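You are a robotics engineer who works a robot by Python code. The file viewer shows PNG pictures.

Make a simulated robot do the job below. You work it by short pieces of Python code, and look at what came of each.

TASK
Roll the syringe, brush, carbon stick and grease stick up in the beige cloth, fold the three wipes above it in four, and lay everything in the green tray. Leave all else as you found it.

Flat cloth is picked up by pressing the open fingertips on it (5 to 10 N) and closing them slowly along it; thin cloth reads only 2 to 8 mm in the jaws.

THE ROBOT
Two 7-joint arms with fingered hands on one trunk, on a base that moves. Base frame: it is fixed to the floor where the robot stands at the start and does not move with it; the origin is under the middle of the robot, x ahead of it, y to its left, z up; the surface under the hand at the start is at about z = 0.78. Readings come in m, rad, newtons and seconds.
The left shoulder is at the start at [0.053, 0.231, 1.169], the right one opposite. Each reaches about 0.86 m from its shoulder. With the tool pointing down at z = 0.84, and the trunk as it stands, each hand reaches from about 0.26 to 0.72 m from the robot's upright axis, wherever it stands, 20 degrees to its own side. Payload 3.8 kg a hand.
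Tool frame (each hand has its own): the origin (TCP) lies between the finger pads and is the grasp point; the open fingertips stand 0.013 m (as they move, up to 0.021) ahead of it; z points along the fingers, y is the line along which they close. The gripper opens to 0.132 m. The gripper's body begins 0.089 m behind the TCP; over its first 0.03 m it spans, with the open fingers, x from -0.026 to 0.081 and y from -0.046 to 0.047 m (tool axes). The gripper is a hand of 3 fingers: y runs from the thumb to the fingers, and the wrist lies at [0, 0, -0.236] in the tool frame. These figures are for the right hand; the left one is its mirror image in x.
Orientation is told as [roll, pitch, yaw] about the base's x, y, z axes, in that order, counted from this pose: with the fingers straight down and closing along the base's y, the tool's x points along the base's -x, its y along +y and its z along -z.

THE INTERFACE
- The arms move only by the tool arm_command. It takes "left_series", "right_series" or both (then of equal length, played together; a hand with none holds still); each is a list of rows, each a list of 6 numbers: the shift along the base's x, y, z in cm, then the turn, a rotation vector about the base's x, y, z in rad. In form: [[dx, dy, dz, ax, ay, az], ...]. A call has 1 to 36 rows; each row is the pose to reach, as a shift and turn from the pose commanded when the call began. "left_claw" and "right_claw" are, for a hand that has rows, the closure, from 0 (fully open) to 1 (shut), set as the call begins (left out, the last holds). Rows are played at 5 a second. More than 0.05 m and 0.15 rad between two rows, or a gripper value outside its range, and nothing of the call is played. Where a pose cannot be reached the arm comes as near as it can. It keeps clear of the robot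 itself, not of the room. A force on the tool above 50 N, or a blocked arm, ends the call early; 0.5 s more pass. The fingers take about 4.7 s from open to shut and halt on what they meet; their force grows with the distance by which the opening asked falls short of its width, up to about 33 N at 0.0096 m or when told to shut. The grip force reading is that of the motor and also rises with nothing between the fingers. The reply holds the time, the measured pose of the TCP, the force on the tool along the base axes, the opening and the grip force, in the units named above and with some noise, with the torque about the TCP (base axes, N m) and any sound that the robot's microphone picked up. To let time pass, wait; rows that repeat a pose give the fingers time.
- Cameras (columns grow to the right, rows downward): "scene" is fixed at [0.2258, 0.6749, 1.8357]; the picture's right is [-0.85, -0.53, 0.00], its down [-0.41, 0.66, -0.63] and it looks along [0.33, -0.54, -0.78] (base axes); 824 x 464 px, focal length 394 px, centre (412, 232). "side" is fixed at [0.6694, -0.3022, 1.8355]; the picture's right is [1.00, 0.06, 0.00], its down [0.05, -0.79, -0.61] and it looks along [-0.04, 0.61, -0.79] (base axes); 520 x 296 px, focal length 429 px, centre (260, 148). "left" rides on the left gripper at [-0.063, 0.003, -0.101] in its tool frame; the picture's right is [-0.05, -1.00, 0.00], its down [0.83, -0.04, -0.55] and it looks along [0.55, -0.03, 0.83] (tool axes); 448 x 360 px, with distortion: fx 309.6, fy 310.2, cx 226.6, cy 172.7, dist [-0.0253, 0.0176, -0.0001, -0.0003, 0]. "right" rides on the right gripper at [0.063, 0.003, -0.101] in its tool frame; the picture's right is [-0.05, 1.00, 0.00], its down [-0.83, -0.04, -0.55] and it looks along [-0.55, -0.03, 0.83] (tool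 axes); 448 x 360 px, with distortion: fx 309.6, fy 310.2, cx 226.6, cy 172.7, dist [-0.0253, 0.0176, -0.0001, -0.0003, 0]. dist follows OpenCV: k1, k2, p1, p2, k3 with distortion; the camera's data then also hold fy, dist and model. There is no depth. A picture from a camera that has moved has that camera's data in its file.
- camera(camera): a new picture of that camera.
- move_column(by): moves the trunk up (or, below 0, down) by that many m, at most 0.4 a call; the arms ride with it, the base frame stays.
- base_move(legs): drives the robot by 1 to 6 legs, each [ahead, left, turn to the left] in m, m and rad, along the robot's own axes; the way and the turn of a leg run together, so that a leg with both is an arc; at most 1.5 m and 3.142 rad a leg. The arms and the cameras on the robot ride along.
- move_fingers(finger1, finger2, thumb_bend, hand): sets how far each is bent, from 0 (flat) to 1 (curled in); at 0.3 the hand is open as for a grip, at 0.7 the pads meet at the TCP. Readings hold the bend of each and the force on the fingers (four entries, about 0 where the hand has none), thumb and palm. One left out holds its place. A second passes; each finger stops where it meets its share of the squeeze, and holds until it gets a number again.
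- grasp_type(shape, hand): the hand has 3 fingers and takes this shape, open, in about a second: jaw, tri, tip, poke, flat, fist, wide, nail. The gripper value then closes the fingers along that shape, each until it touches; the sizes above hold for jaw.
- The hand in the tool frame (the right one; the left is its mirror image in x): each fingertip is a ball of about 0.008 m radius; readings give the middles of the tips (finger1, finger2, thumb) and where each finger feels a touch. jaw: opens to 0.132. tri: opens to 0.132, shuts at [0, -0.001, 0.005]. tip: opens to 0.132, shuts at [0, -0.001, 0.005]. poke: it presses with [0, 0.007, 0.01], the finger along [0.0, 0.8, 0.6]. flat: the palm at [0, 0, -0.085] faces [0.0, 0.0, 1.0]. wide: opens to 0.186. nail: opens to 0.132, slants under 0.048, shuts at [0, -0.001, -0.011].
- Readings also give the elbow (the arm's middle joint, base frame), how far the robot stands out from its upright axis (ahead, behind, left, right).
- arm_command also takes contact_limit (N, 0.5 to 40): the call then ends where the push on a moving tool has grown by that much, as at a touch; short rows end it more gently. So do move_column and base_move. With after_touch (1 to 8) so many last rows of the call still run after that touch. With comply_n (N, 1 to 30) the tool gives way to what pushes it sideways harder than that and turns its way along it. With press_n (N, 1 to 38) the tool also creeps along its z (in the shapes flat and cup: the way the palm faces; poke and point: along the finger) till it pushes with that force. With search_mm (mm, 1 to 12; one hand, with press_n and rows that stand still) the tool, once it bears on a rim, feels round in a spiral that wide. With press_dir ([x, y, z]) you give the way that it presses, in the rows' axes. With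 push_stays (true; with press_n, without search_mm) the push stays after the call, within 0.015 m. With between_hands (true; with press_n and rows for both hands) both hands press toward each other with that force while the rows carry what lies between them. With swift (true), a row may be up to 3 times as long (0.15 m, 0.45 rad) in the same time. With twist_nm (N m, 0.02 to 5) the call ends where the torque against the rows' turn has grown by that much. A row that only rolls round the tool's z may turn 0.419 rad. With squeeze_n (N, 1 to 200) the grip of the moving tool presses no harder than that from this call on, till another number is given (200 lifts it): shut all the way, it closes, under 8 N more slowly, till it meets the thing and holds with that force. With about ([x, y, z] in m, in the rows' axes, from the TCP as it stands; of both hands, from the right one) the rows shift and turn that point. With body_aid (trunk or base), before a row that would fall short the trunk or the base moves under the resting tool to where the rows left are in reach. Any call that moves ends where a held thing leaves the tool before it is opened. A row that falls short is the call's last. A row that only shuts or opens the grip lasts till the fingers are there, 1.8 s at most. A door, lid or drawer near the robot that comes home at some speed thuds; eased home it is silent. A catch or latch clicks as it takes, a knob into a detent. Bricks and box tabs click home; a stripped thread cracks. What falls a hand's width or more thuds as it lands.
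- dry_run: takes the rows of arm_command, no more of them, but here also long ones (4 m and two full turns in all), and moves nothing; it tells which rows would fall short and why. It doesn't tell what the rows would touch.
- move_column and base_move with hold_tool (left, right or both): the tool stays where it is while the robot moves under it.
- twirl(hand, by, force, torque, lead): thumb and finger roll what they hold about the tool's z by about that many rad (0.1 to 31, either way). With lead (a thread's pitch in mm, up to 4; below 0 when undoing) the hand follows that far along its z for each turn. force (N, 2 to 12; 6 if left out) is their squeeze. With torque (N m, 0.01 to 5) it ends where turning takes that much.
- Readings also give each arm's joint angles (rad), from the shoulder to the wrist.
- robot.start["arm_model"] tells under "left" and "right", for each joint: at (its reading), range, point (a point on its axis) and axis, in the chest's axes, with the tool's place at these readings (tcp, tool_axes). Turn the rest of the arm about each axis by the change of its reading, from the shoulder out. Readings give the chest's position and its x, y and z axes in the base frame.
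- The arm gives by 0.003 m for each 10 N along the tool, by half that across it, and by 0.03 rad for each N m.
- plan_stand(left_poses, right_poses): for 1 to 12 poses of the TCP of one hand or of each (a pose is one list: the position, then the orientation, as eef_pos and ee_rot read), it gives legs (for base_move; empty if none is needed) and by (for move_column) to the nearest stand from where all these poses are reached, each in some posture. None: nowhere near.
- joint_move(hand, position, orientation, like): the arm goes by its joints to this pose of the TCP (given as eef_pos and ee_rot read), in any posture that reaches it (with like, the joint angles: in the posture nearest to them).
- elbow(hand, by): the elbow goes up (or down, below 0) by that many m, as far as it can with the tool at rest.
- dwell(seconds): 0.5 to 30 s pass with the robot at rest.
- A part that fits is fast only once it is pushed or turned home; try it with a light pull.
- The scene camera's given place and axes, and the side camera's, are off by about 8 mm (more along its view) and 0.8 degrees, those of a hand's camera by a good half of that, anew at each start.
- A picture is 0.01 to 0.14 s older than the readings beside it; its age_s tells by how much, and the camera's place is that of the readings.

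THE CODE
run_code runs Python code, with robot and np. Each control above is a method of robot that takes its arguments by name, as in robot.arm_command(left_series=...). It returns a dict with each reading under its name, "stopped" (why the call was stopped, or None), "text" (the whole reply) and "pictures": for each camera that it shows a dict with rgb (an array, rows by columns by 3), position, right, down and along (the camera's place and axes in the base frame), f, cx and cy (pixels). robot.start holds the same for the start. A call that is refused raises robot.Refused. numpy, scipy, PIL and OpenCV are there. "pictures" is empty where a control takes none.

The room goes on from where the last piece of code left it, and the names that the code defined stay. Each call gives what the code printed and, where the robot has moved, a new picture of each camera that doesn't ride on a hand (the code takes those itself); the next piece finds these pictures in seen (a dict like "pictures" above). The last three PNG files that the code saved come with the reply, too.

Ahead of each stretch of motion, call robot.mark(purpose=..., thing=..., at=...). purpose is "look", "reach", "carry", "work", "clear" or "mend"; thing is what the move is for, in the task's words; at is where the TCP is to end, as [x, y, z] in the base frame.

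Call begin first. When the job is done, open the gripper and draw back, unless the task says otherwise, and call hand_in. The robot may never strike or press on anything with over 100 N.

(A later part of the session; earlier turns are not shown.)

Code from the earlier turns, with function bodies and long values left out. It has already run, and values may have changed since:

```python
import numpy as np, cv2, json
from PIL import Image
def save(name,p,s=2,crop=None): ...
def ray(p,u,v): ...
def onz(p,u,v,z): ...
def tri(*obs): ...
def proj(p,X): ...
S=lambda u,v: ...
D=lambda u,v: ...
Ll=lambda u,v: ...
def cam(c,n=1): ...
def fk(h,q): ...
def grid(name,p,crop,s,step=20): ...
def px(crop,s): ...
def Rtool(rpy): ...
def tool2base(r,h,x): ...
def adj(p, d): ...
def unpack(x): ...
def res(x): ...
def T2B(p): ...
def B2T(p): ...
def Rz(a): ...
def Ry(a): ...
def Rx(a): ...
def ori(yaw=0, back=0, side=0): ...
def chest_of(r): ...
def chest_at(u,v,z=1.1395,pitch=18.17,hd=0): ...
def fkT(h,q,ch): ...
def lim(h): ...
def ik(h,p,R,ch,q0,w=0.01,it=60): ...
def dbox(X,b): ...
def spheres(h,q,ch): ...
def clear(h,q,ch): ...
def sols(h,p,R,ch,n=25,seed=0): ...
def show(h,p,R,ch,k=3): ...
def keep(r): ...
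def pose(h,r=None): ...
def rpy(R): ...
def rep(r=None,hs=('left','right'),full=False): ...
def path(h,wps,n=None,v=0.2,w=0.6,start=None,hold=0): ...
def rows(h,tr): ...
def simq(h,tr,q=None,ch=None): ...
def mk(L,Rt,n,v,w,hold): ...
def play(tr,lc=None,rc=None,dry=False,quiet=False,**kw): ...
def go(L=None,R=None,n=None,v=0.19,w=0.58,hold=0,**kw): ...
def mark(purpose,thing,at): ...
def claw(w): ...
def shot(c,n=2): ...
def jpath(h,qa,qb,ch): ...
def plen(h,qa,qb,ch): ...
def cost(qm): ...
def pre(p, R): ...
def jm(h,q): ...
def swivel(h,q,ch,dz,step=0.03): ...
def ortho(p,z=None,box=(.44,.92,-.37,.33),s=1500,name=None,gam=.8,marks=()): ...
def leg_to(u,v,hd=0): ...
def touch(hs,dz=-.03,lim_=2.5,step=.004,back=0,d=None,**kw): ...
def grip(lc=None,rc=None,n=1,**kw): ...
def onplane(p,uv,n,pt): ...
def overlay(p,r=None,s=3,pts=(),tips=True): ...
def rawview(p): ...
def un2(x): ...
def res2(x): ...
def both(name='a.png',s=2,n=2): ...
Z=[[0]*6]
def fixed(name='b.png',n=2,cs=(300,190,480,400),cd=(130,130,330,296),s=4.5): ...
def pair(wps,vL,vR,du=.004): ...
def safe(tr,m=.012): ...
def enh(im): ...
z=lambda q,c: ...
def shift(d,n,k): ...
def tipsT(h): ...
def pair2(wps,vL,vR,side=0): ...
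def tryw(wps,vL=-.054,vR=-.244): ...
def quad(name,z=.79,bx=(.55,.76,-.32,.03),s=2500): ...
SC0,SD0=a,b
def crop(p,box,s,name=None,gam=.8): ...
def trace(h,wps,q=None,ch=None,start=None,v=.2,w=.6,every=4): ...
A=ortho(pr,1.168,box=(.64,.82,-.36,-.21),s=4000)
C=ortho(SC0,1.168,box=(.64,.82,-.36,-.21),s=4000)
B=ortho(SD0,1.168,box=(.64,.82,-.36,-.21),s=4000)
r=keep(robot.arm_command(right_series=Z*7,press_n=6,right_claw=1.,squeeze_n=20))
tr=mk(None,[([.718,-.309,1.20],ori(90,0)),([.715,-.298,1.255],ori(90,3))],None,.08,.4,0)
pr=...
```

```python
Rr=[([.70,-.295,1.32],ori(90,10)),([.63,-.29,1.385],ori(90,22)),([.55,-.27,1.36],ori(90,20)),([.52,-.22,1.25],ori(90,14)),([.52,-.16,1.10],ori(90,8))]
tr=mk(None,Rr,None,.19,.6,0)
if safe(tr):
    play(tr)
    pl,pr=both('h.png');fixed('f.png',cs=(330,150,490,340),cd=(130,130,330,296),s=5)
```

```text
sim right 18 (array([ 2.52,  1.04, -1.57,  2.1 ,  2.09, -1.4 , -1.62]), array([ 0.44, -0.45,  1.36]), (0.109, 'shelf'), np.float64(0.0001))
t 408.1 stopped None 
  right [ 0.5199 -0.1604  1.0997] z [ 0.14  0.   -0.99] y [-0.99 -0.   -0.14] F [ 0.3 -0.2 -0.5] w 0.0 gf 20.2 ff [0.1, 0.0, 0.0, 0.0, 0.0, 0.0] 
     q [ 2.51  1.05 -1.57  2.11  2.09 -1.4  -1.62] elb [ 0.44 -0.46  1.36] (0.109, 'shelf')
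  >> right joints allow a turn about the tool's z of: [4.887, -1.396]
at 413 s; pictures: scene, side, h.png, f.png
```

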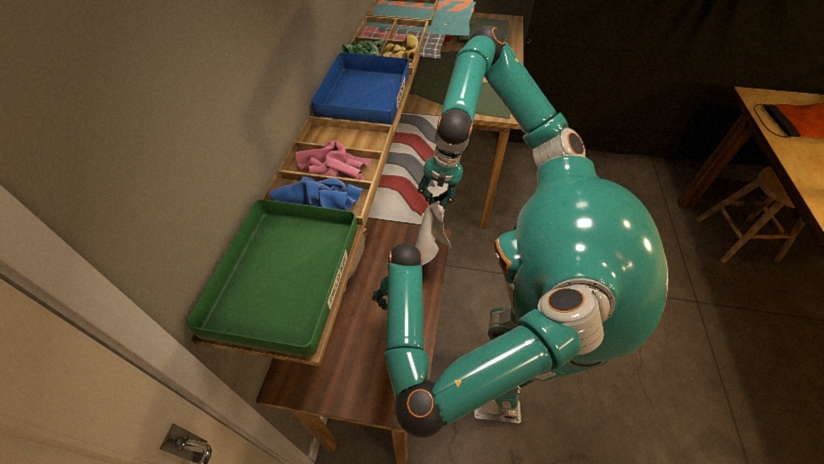

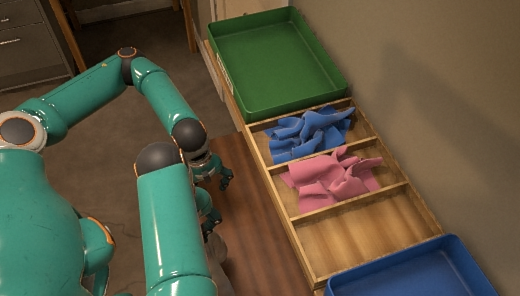

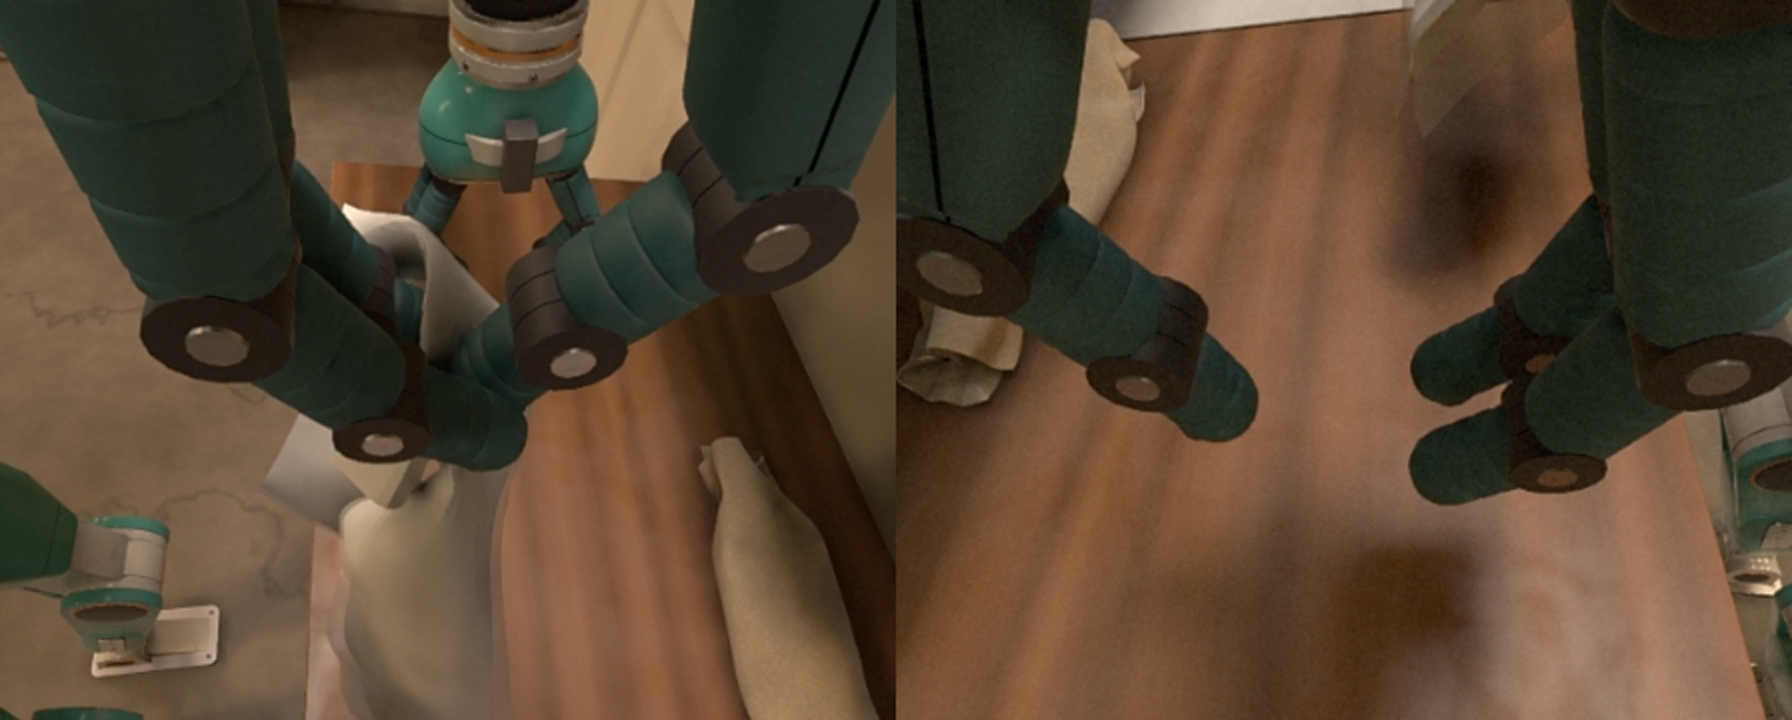

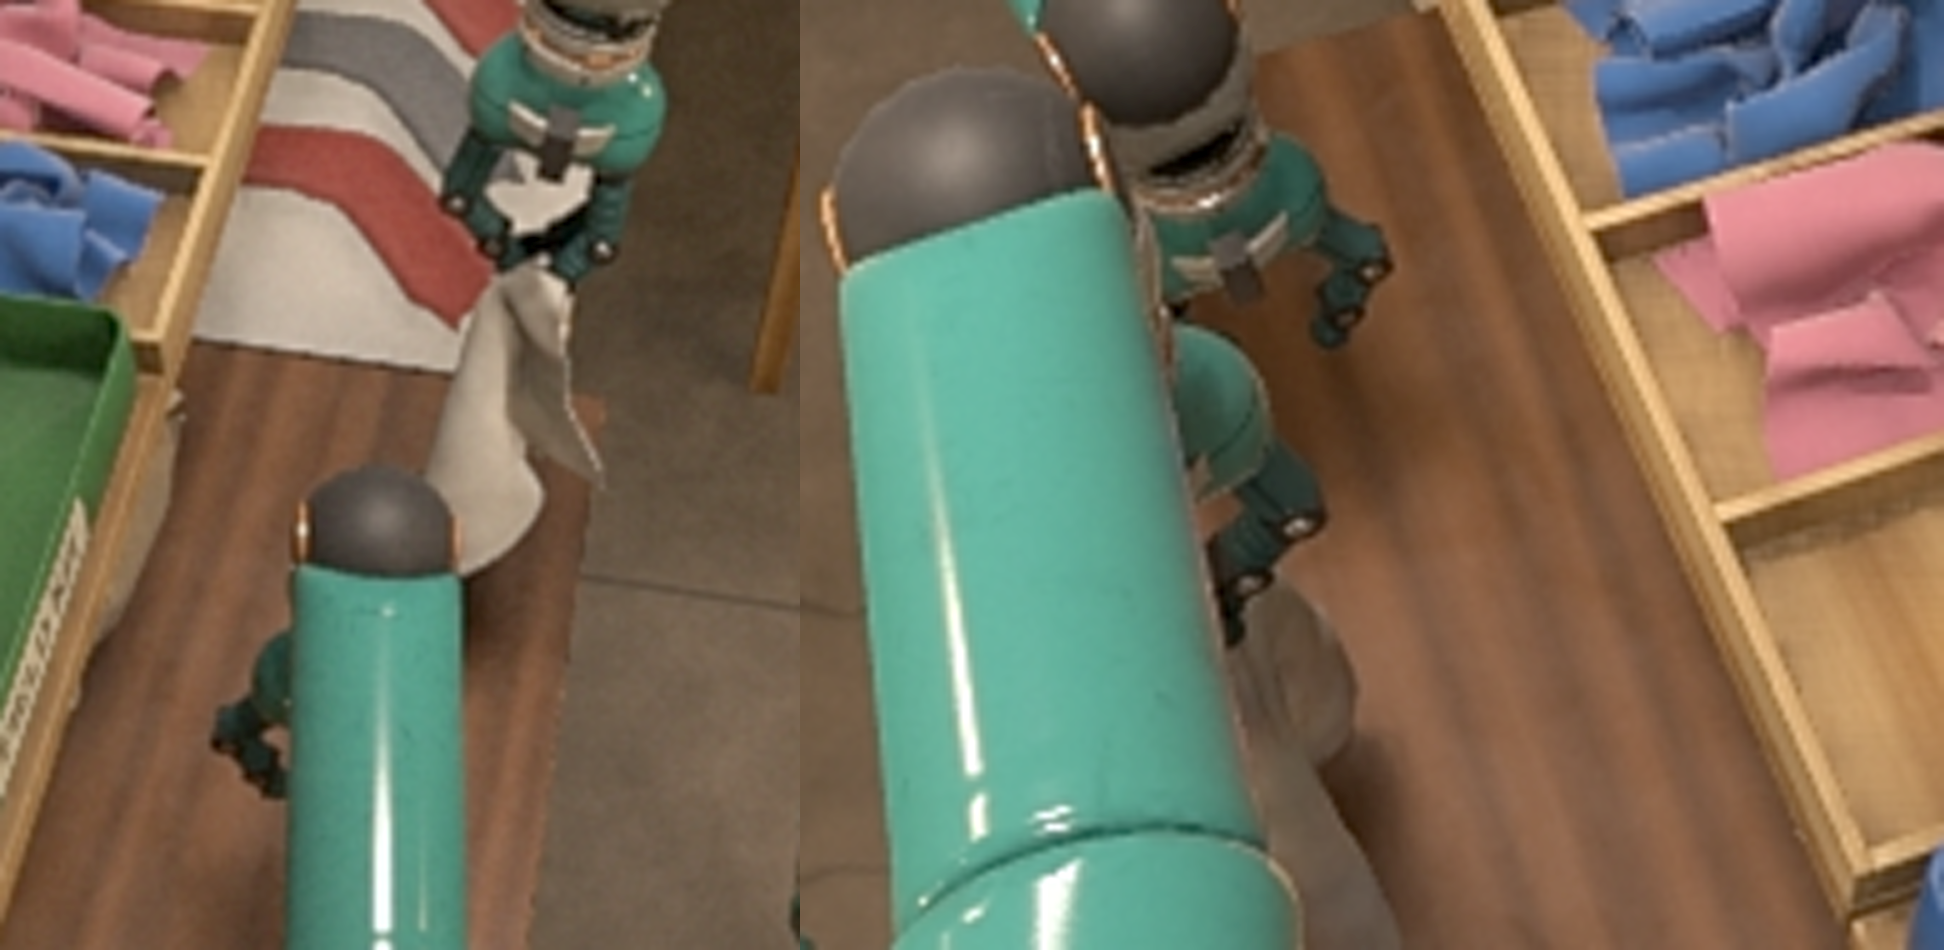

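```python
pl,pr=both('h.png',n=3);a=shot('scene',6);b=shot('side',3)
crop(a,(400,185,470,285),12,'a.png')
```

```text
at 413 s; pictures: h.png, a.png
```

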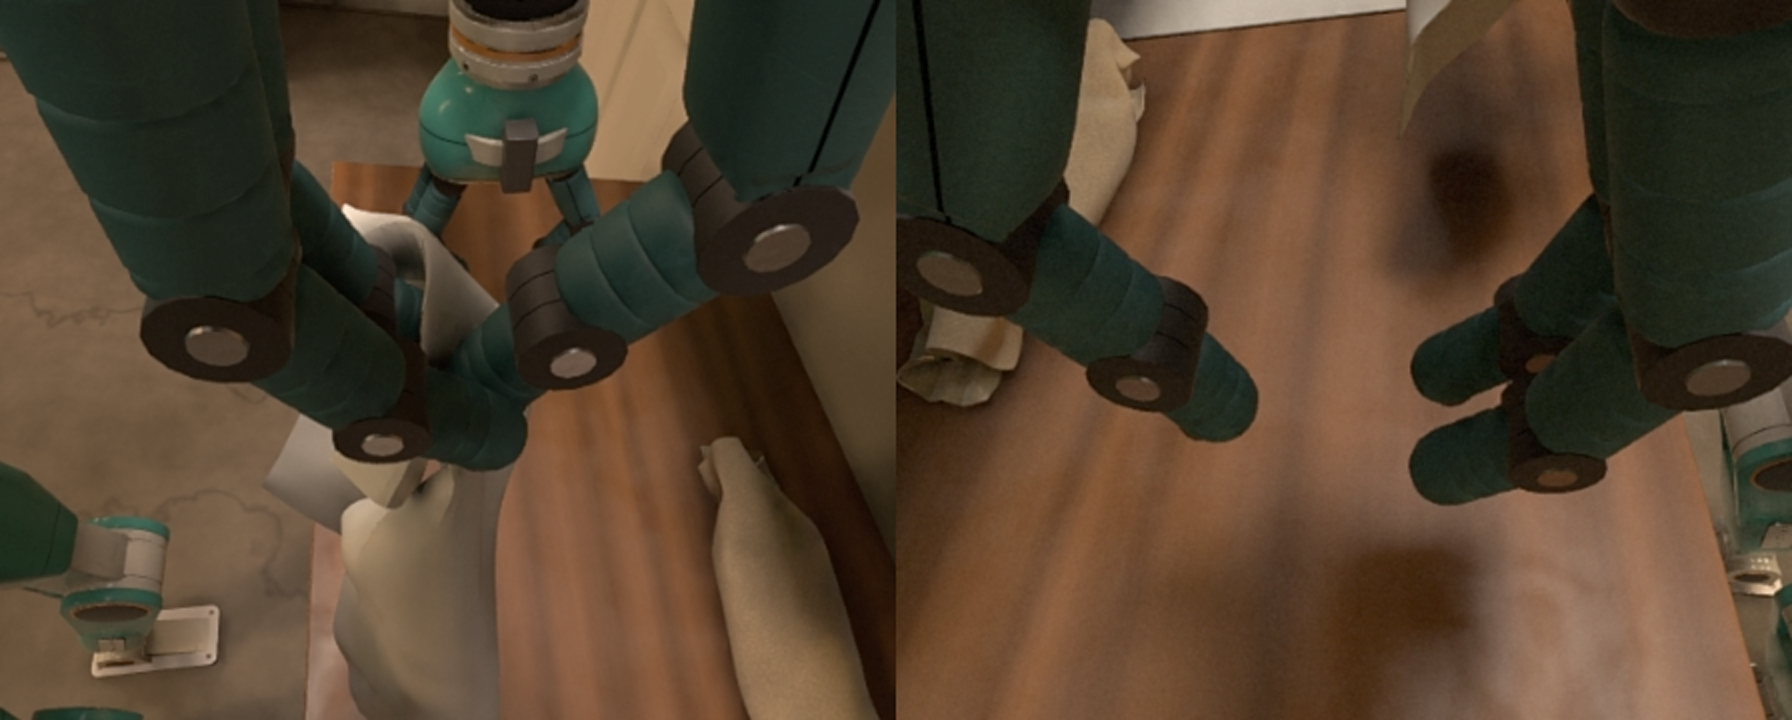

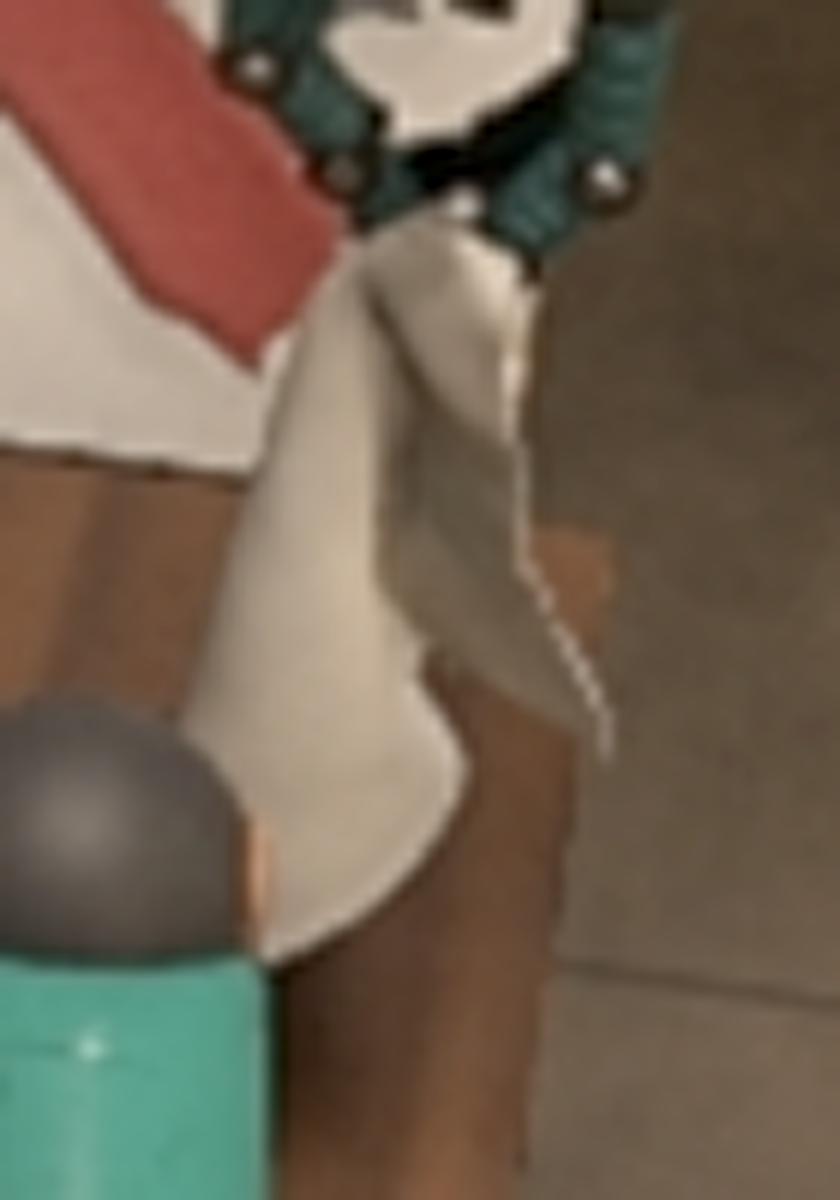

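```python
def hp(x,y):   # pixel of the saved 'both' picture -> (camera, u, v)
    return (pr,447.75-x/2,359.75-y/2) if x<896 else (pl,447.75-(x-896)/2,359.75-y/2)
def cp(p,box,s,x,y): return (p,box[0]+x/s,box[1]+y/s)
bx=(400,185,470,285)
print('free corner',tri(hp(262,486),cp(a,bx,12,605,762)))
print('edge top',tri(hp(345,205),cp(a,bx,12,512,440)), tri(hp(345,205),cp(a,bx,12,512,370)))
for z in(.80,.82,.84,.86,.88): print(z,np.round(onz(*hp(1403,135),z),3),np.round(proj(a,onz(*hp(1403,135),z)[None]),1),np.round(proj(pr,onz(*hp(1403,135),z)[None]),1))
for z in(1.0,1.03,1.06): print(z,np.round(onz(*hp(392,508),z),3))
```

```text
free corner (array([ 0.4639, -0.1234,  0.9613]), [0.00012338216775639824, 0.00012338216775645405])
edge top (array([ 0.4934, -0.1046,  1.0915]), [0.0018097267417802889, 0.001809726741780249]) (array([ 0.4944, -0.1154,  1.101 ]), [0.0009564706862923228, 0.0009564706862922269])
0.8 [ 0.582 -0.173  0.8  ] [[411.1 261.3]] [[205.4  24. ]]
0.82 [ 0.581 -0.145  0.82 ] [[409.9 265. ]] [[205.4  52.4]]
0.84 [ 0.58  -0.117  0.84 ] [[408.7 269. ]] [[205.4  80.9]]
0.86 [ 0.579 -0.088  0.86 ] [[407.4 273.2]] [[205.3 109.8]]
0.88 [ 0.577 -0.06   0.88 ] [[406.1 277.6]] [[205.3 139. ]]
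1.0 [ 0.513 -0.148  1.   ]
1.03 [ 0.511 -0.16   1.03 ]
1.06 [ 0.508 -0.171  1.06 ]
at 413 s; pictures: none, as the robot has not moved
```

```python
def line3(A,B):  # two image points in each of two cameras -> 3D direction
    n=[]
    for (p,u0,v0),(_,u1,v1) in (A,B):
        n.append(np.cross(ray(p,u0,v0)[1],ray(p,u1,v1)[1]))
    d=np.cross(*n);d/=np.linalg.norm(d);p,u0,v0=A[0];_,u1,v1=A[1]
    if d@(ray(p,u1,v1)[1]-ray(p,u0,v0)[1])<0 and False: d=-d
    return d,np.degrees(np.arccos(abs(n[0]@n[1])/np.linalg.norm(n[0])/np.linalg.norm(n[1])))
print(line3((hp(262,486),hp(303,415)),(cp(a,bx,12,612,740),cp(a,bx,12,522,568))))
print(line3((hp(262,486),hp(338,532)),(cp(a,bx,12,600,748),cp(a,bx,12,440,655))))
print(tri(hp(300,420),cp(a,bx,12,560,640)),tri(hp(338,532),cp(a,bx,12,480,680)),tri(hp(338,532),cp(a,bx,12,440,655)))
qL,_=trace('left',[([.56,.04,.95],ori(90,5,40)),([.52,0.0,.97],ori(90,0,85)),([.52,-.08,.97],ori(90,0,88)),([.53,0.0,1.1],ori(90,5,40)),([.53,0.,1.13],ori(90,8,10))],every=4)
```

```text
(array([-0.3451, -0.0964, -0.9336]), np.float64(49.717324325026844))
(array([-0.8578,  0.5071,  0.0842]), np.float64(50.28421702626644))
(array([ 0.4792, -0.1196,  1.0084]), [0.0019109591697126244, 0.0019109591697126858]) (array([ 0.4949, -0.1424,  0.9609]), [0.00024260020555046469, 0.00024260020555040814]) (array([ 0.4998, -0.1441,  0.9665]), [0.005156280776126568, 0.005156280776126412])
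   0 [0.589 0.05  0.901] [ 1.44  1.05 -1.02  2.15  1.36 -1.63 -1.76] elb [0.47 0.34 1.11] (0.059, 'shelf') 0.0
   4 [0.577 0.047 0.926] [ 1.3   1.22 -0.84  2.21  1.52 -1.38 -1.88] elb [0.43 0.39 1.11] (0.062, 'shelf') 0.0
   8 [0.557 0.039 0.952] [ 0.96  1.41 -0.6   2.22  1.87 -0.96 -2.22] elb [0.35 0.43 1.11] (0.077, 'shelf') 0.0
   12 [0.529 0.022 0.967] [ 0.55  1.32 -0.36  2.18  2.3  -0.8  -2.73] elb [0.3  0.44 1.05] (0.117, 'shelf') 0.0
   16 [ 0.52  -0.066  0.97 ] [ 0.58  0.99 -0.5   2.14  2.29 -0.68 -2.85] elb [0.32 0.39 0.96] (0.101, 'table') 0.0
   20 [ 0.524 -0.045  1.02 ] [ 0.98  1.37 -0.65  2.32  2.11 -0.62 -2.31] elb [0.36 0.43 1.1 ] (0.101, 'shelf') 0.0001
   24 [0.53 0.   1.1 ] [ 1.51  1.46 -0.68  2.26  2.09 -1.14 -1.89] elb [0.39 0.41 1.2 ] (0.092, 'shelf') 0.0
   28 [0.53  0.    1.127] [ 1.92  1.21 -0.85  2.14  1.99 -1.6  -1.64] elb [0.46 0.34 1.25] (0.103, 'shelf') 0.0
   31 [0.53 0.   1.13] [ 2.    1.14 -0.9   2.11  1.98 -1.69 -1.6 ] elb [0.47 0.32 1.26] (0.106, 'shelf') 0.0
left 32 worst (0.059, 'shelf')
at 413 s; pictures: none, as the robot has not moved
```

```python
mark('reach','white wipe',[.527,-.115,.978])
pR,RR=pose('right')
tr=mk([([.565,.04,.95],ori(95,3,35)),([.535,.01,.985],ori(103,0,70)),([.527,-.035,.988],ori(105,0,80))],[([.53,-.17,1.10],Rz(-55)@RR)],None,.15,.6,0)
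if safe(tr):
    play(tr,lc=claw(.05))
    print(robot.dry_run(left_series=Z)['text'][:100])
```

```text
sim left 16 (array([ 0.62,  1.14, -0.44,  2.18,  2.3 , -0.73, -2.46]), array([0.32, 0.42, 1.  ]), (0.056, 'shelf'), np.float64(0.0001))
  sim right 16 (array([ 2.63,  0.97, -1.75,  2.  ,  2.18, -1.42, -0.78]), array([ 0.43, -0.43,  1.39]), (0.093, 'shelf'), np.float64(0.0001))
t 416.6 stopped None 
  left [ 0.5273 -0.0346  0.9885] z [-0.   -0.99 -0.17] y [-0.97 -0.04  0.25] F [0.  0.  0.2] w 0.0502 gf 0.0 ff [0.0, 0.0, 0.1, 0.0, 0.0, 0.1] 
     q [ 0.61  1.12 -0.42  2.17  2.28 -0.74 -2.45] elb [0.32 0.41 1.  ] (0.124, 'shelf')
  right [ 0.5304 -0.1697  1.1   ] z [ 0.08 -0.11 -0.99] y [-0.57  0.81 -0.14] F [ 0.  -0.2  0. ] w 0.0 gf 19.8 ff [0.0, 0.1, 0.0, 0.0, 0.0, 0.0] 
     q [ 2.64  0.96 -1.76  2.    2.19 -1.42 -0.8 ] elb [ 0.43 -0.43  1.39] (0.092, 'shelf')
  >> left joints allow a turn about the tool's z of: [0.873, -5.934] | right joints allow a turn about the tool's z of: [4.014, -2.443]
every row is in reach
left fingertips at the last pose, as now bent (base frame): [[0.468, 0.156, 0.
at 418 s; pictures: scene, side
```

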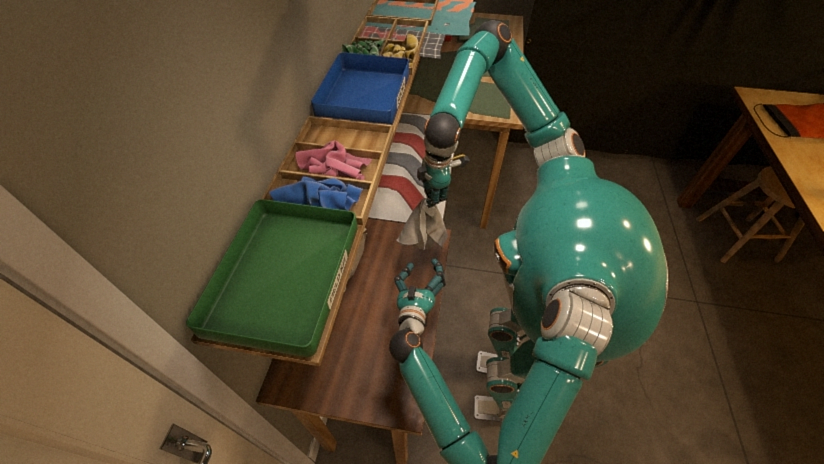

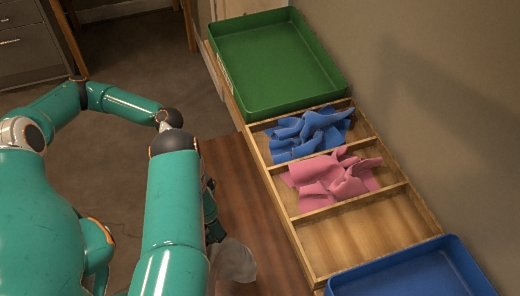

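```python
pl,pr=both('h.png',n=3);a=shot('scene',4);b=shot('side',4)
bx=(395,185,475,300);bs=(170,170,260,296)
A=crop(a,bx,8);B=crop(b,bs,920/126)
Image.fromarray(np.hstack([A,B[:A.shape[0]]])).save('a.png')
```

```text
at 421 s; pictures: h.png, a.png
```

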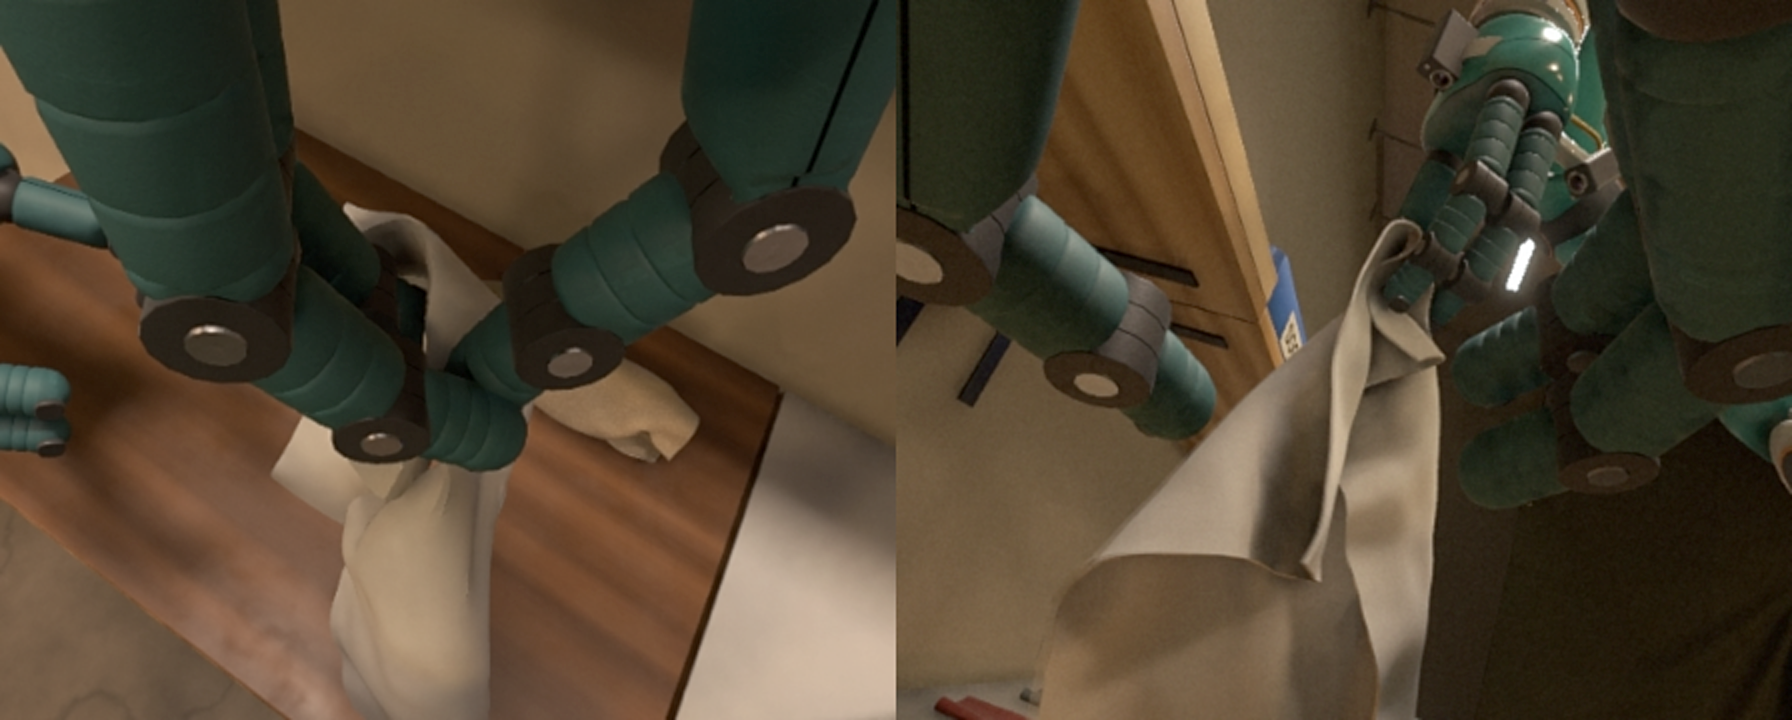

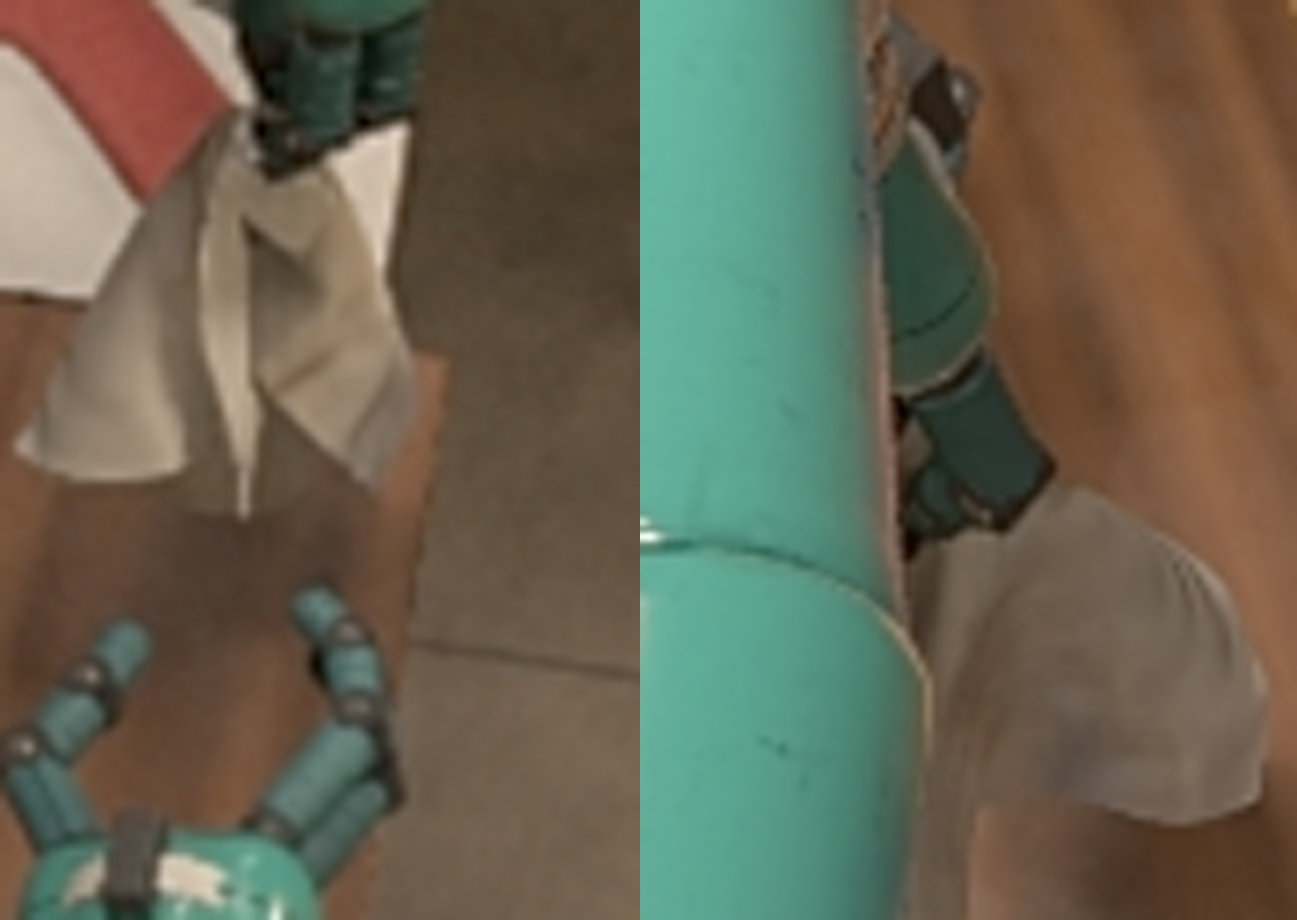

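```python
C,e=tri(hp(1320,582),hp(271,472),cp(a,bx,8,243,520));print(C,e)
print('near edge',tri(hp(1337,490),hp(300,425)),'side edge',tri(hp(1270,566),hp(335,520)))
tgt=C+.014*np.array([.10,-.99,-.05])+.017*np.array([.22,-.15,.96]);print(tgt)
tr=mk([(tgt,ori(103,0,80))],None,None,.08,.5,0)
if safe(tr) and max(e)<.004:
    play(tr,lc=claw(.04))
    pl,pr=both('h.png',n=2);print(tipsT('left'))
```

```text
[ 0.5307 -0.1051  0.9602] [0.004759237945491137, 0.004230110862547205, 0.0018501521838357982]
near edge (array([ 0.5384, -0.1121,  0.9894]), [0.007843700252842228, 0.007843700252842216]) side edge (array([ 0.541 , -0.1332,  0.9567]), [0.006684851920676922, 0.0066848519206767305])
[ 0.5358 -0.1215  0.9758]
  sim left 8 (array([ 0.86,  0.97, -0.71,  2.15,  2.01, -0.56, -2.26]), array([0.39, 0.37, 0.98]), (0.123, 'table'), np.float64(0.0001))
at 421 s; pictures: none, as the robot has not moved
```

```python
pl,pr=both('h.png',n=3);a=shot('scene',4);crop(a,bx,8,'a.png')
print('L+S',tri(hp(1320,582),cp(a,bx,8,243,520)),'R+S',tri(hp(271,472),cp(a,bx,8,243,520)),'L+R',tri(hp(1320,582),hp(271,472)))
def hq(p,X):
    uv=proj(p,np.atleast_2d(X));return np.round(np.c_[(447.75-uv[:,0])*2+(896 if p['cam']=='left' else 0),(359.75-uv[:,1])*2])
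print('left tips in right cam',hq(pr,np.array(tipsT('left'))),'right tips in left cam',hq(pl,np.array(tipsT('right'))),'left tips in scene',(proj(a,np.array(tipsT('left')))-bx[:2])*8)
```

```text
L+S (array([ 0.5293, -0.1094,  0.9577]), [0.0020995421769188813, 0.0020995421769188366]) R+S (array([ 0.5319, -0.1041,  0.9651]), [0.001091125906851132, 0.0010911259068508172]) L+R (array([ 0.5306, -0.1029,  0.9587]), [0.004224372217397987, 0.0042243722173976265])
left tips in right cam [[ 49. 438.]
 [ 46. 398.]
 [189. 323.]] right tips in left cam [[1436.  306.]
 [1403.  285.]
 [1415.  296.]] left tips in scene [[333.8966 659.1725]
 [320.0294 605.389 ]
 [122.0324 642.3148]]
at 421 s; pictures: h.png, a.png
```

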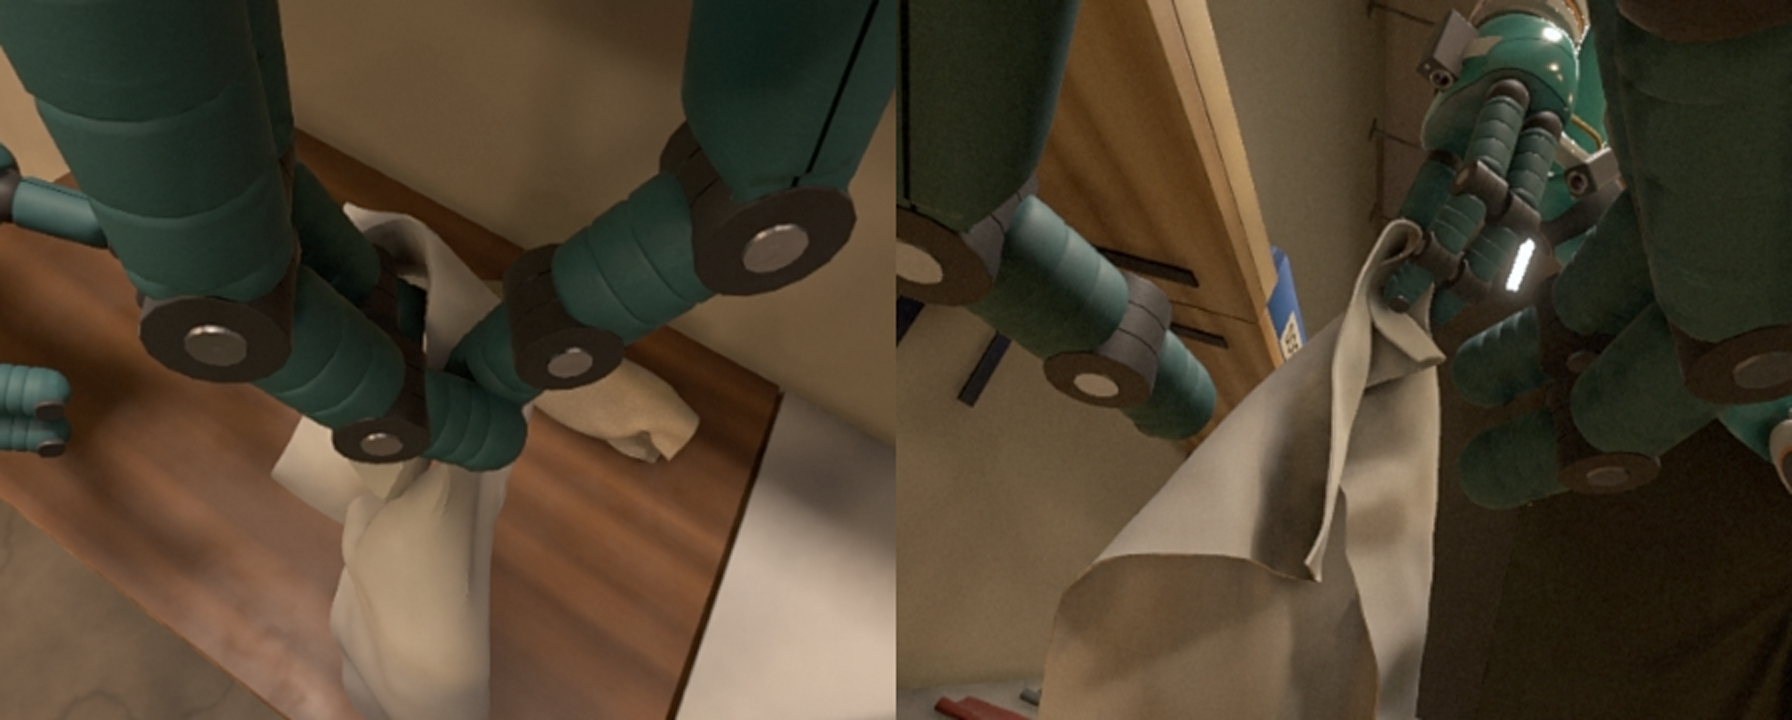

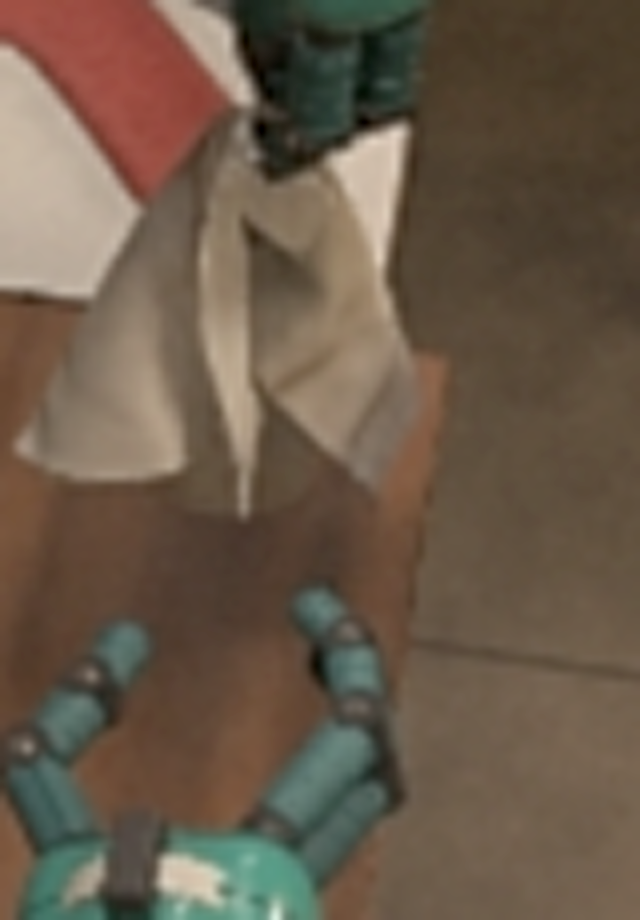

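```python
C=np.array([.529,-.108,.958])
tgt=C+.013*np.array([.10,-.99,-.05])+.017*np.array([.22,-.15,.96]);print(tgt)
tr=mk([(tgt,ori(103,0,80))],None,None,.08,.5,0)
if safe(tr):
    play(tr,lc=claw(.04))
    pl,pr=both('h.png',n=2);a=shot('scene',3);crop(a,bx,8,'a.png')
```

```text
[ 0.534  -0.1234  0.9737]
  sim left 8 (array([ 0.86,  0.97, -0.72,  2.16,  2.  , -0.55, -2.26]), array([0.39, 0.37, 0.98]), (0.121, 'table'), np.float64(0.0001))
t 423.2 stopped None 
  left [ 0.5338 -0.1243  0.973 ] z [ 0.   -0.99 -0.17] y [-0.97 -0.04  0.23] F [-0.3  0.1  0.4] w 0.0403 gf 0.1 ff [0.1, 0.1, 0.1, 0.0, 0.1, 0.0] 
     q [ 0.86  0.97 -0.73  2.15  2.   -0.54 -2.26] elb [0.39 0.37 0.98] (0.12, 'table')
  >> left joints allow a turn about the tool's z of: [0.873, -5.934]
at 424 s; pictures: scene, side, h.png, a.png
```

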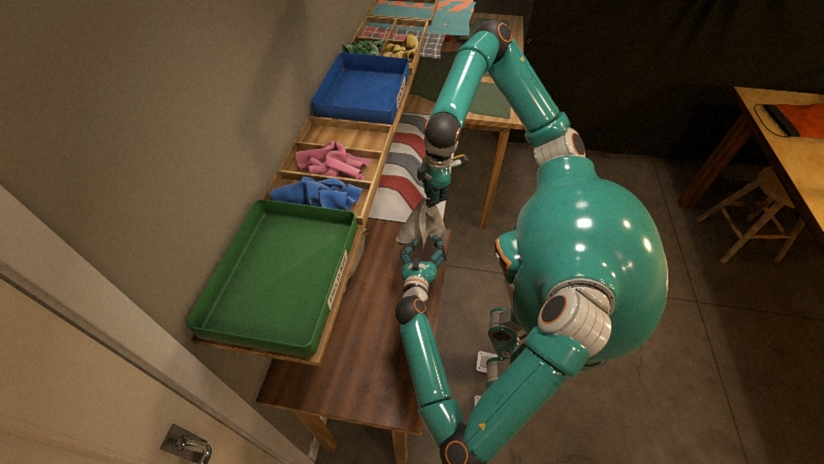

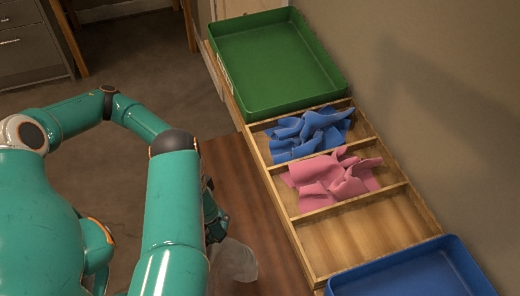

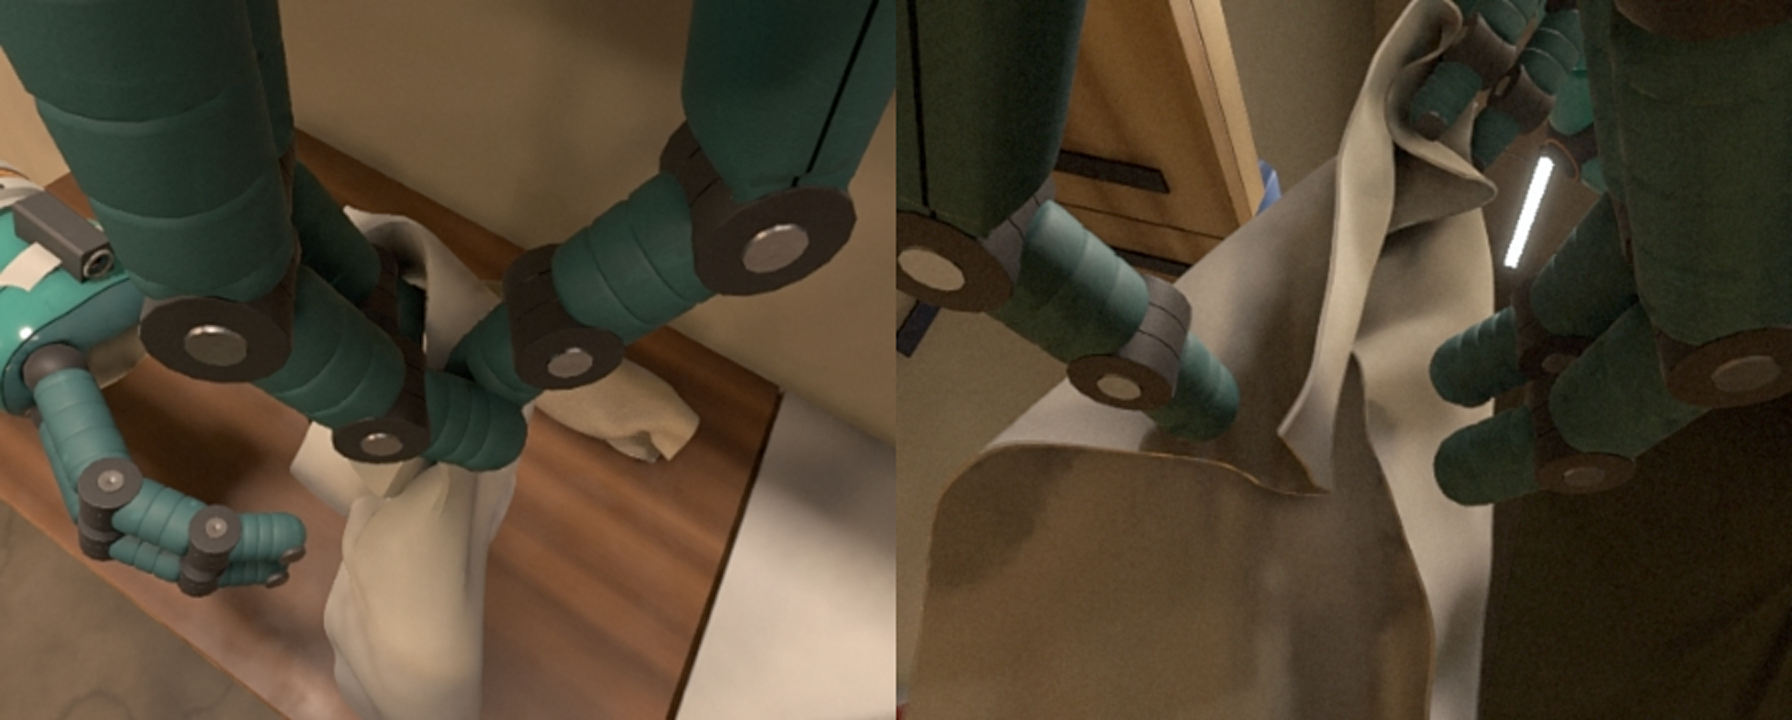

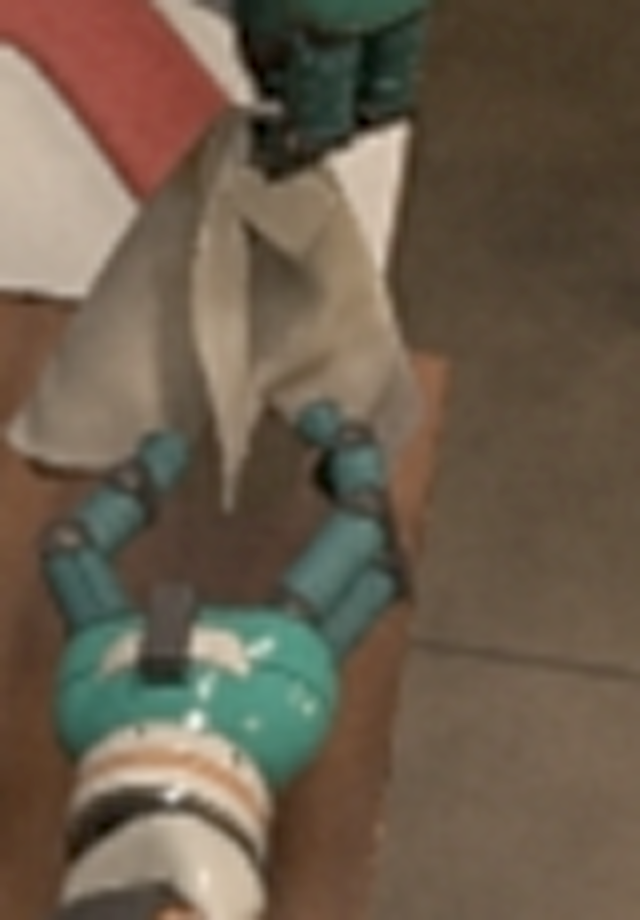

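```python
p,R=pose('left')
for X,e in (tri(hp(1330,492),cp(a,bx,8,228,512)),tri(hp(1282,432),cp(a,bx,8,228,512)),tri(hp(1330,492),hp(290,455)),tri(hp(1282,432),hp(290,455))):
    print(np.round(X,4),np.round(e,4),'tool',np.round(R.T@(X-p),4))
print(hq(pr,np.array(tipsT('left'))))
pl,pr=both('h.png',n=2)
```

```text
[ 0.5329 -0.1164  0.952 ] [0.0047 0.0047] tool [-0.0216 -0.0042 -0.0041]
[ 0.5378 -0.1108  0.9586] [0.0008 0.0008] tool [-0.0151 -0.0077 -0.0108]
[ 0.5363 -0.1048  0.9539] [0.0103 0.0103] tool [-0.021  -0.0076 -0.0159]
[ 0.5411 -0.1052  0.9591] [0.0041 0.0041] tool [-0.0148 -0.0111 -0.0164]
[[267. 565.]
 [283. 540.]
 [361. 449.]]
at 424 s; pictures: h.png
```

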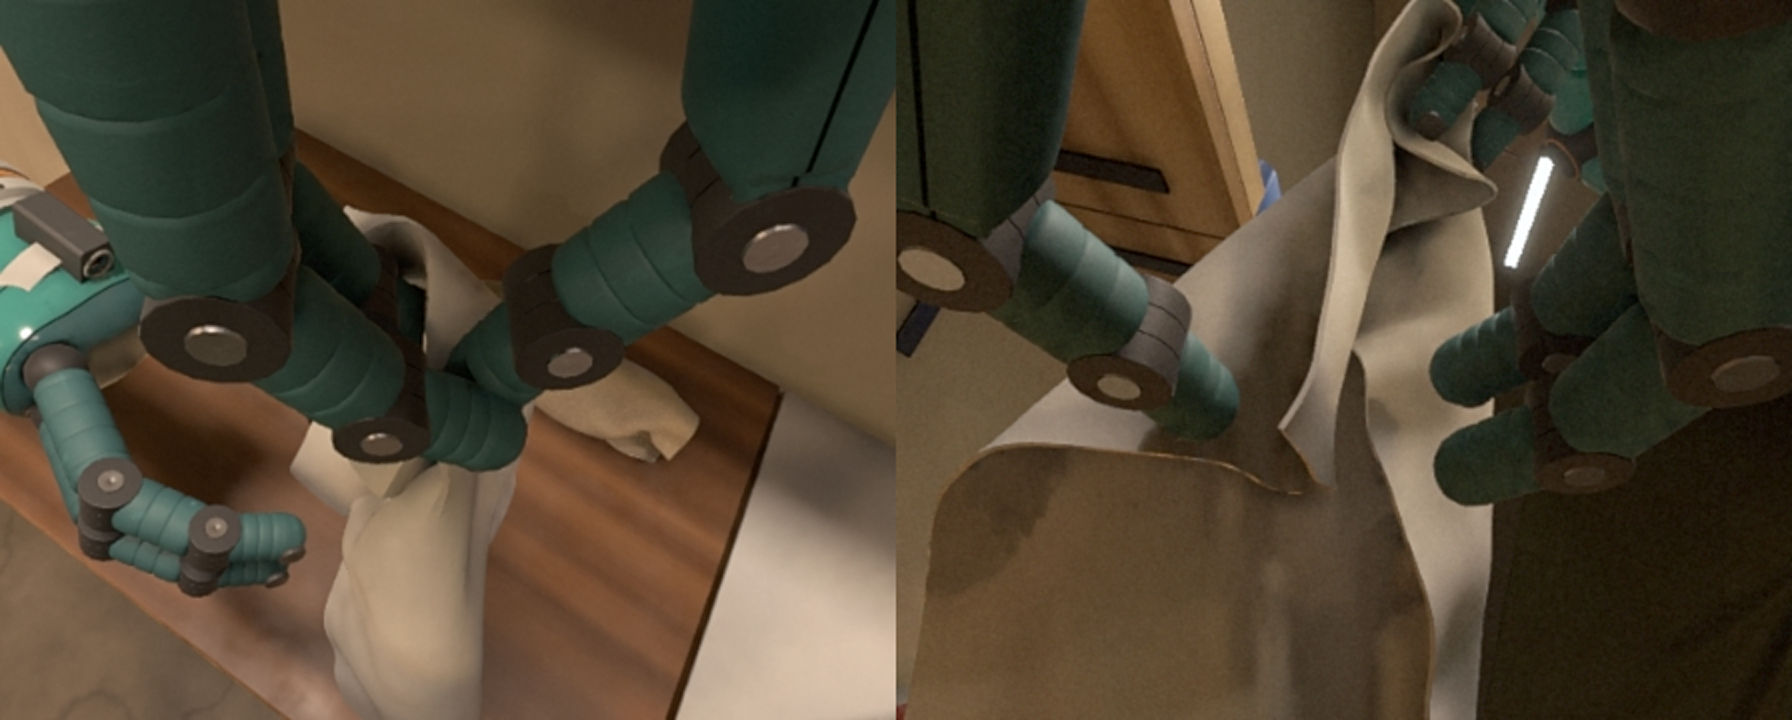

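```python
grip(lc=1.,n=2,squeeze_n=20)
pl,pr=both('h.png',n=2)
```

```text
t 427.1 stopped None 
  left [ 0.5335 -0.1237  0.9733] z [ 0.   -0.98 -0.17] y [-0.97 -0.04  0.23] F [0.4 0.  1. ] w 0.0 gf 20.2 ff [0.0, 0.0, 0.0, 0.0, 0.1, 0.1] 
     q [ 0.86  0.97 -0.73  2.16  2.   -0.54 -2.26] elb [0.39 0.37 0.98] (0.12, 'table')
  >> left joints allow a turn about the tool's z of: [0.873, -5.934]
at 430 s; pictures: scene, side, h.png
```

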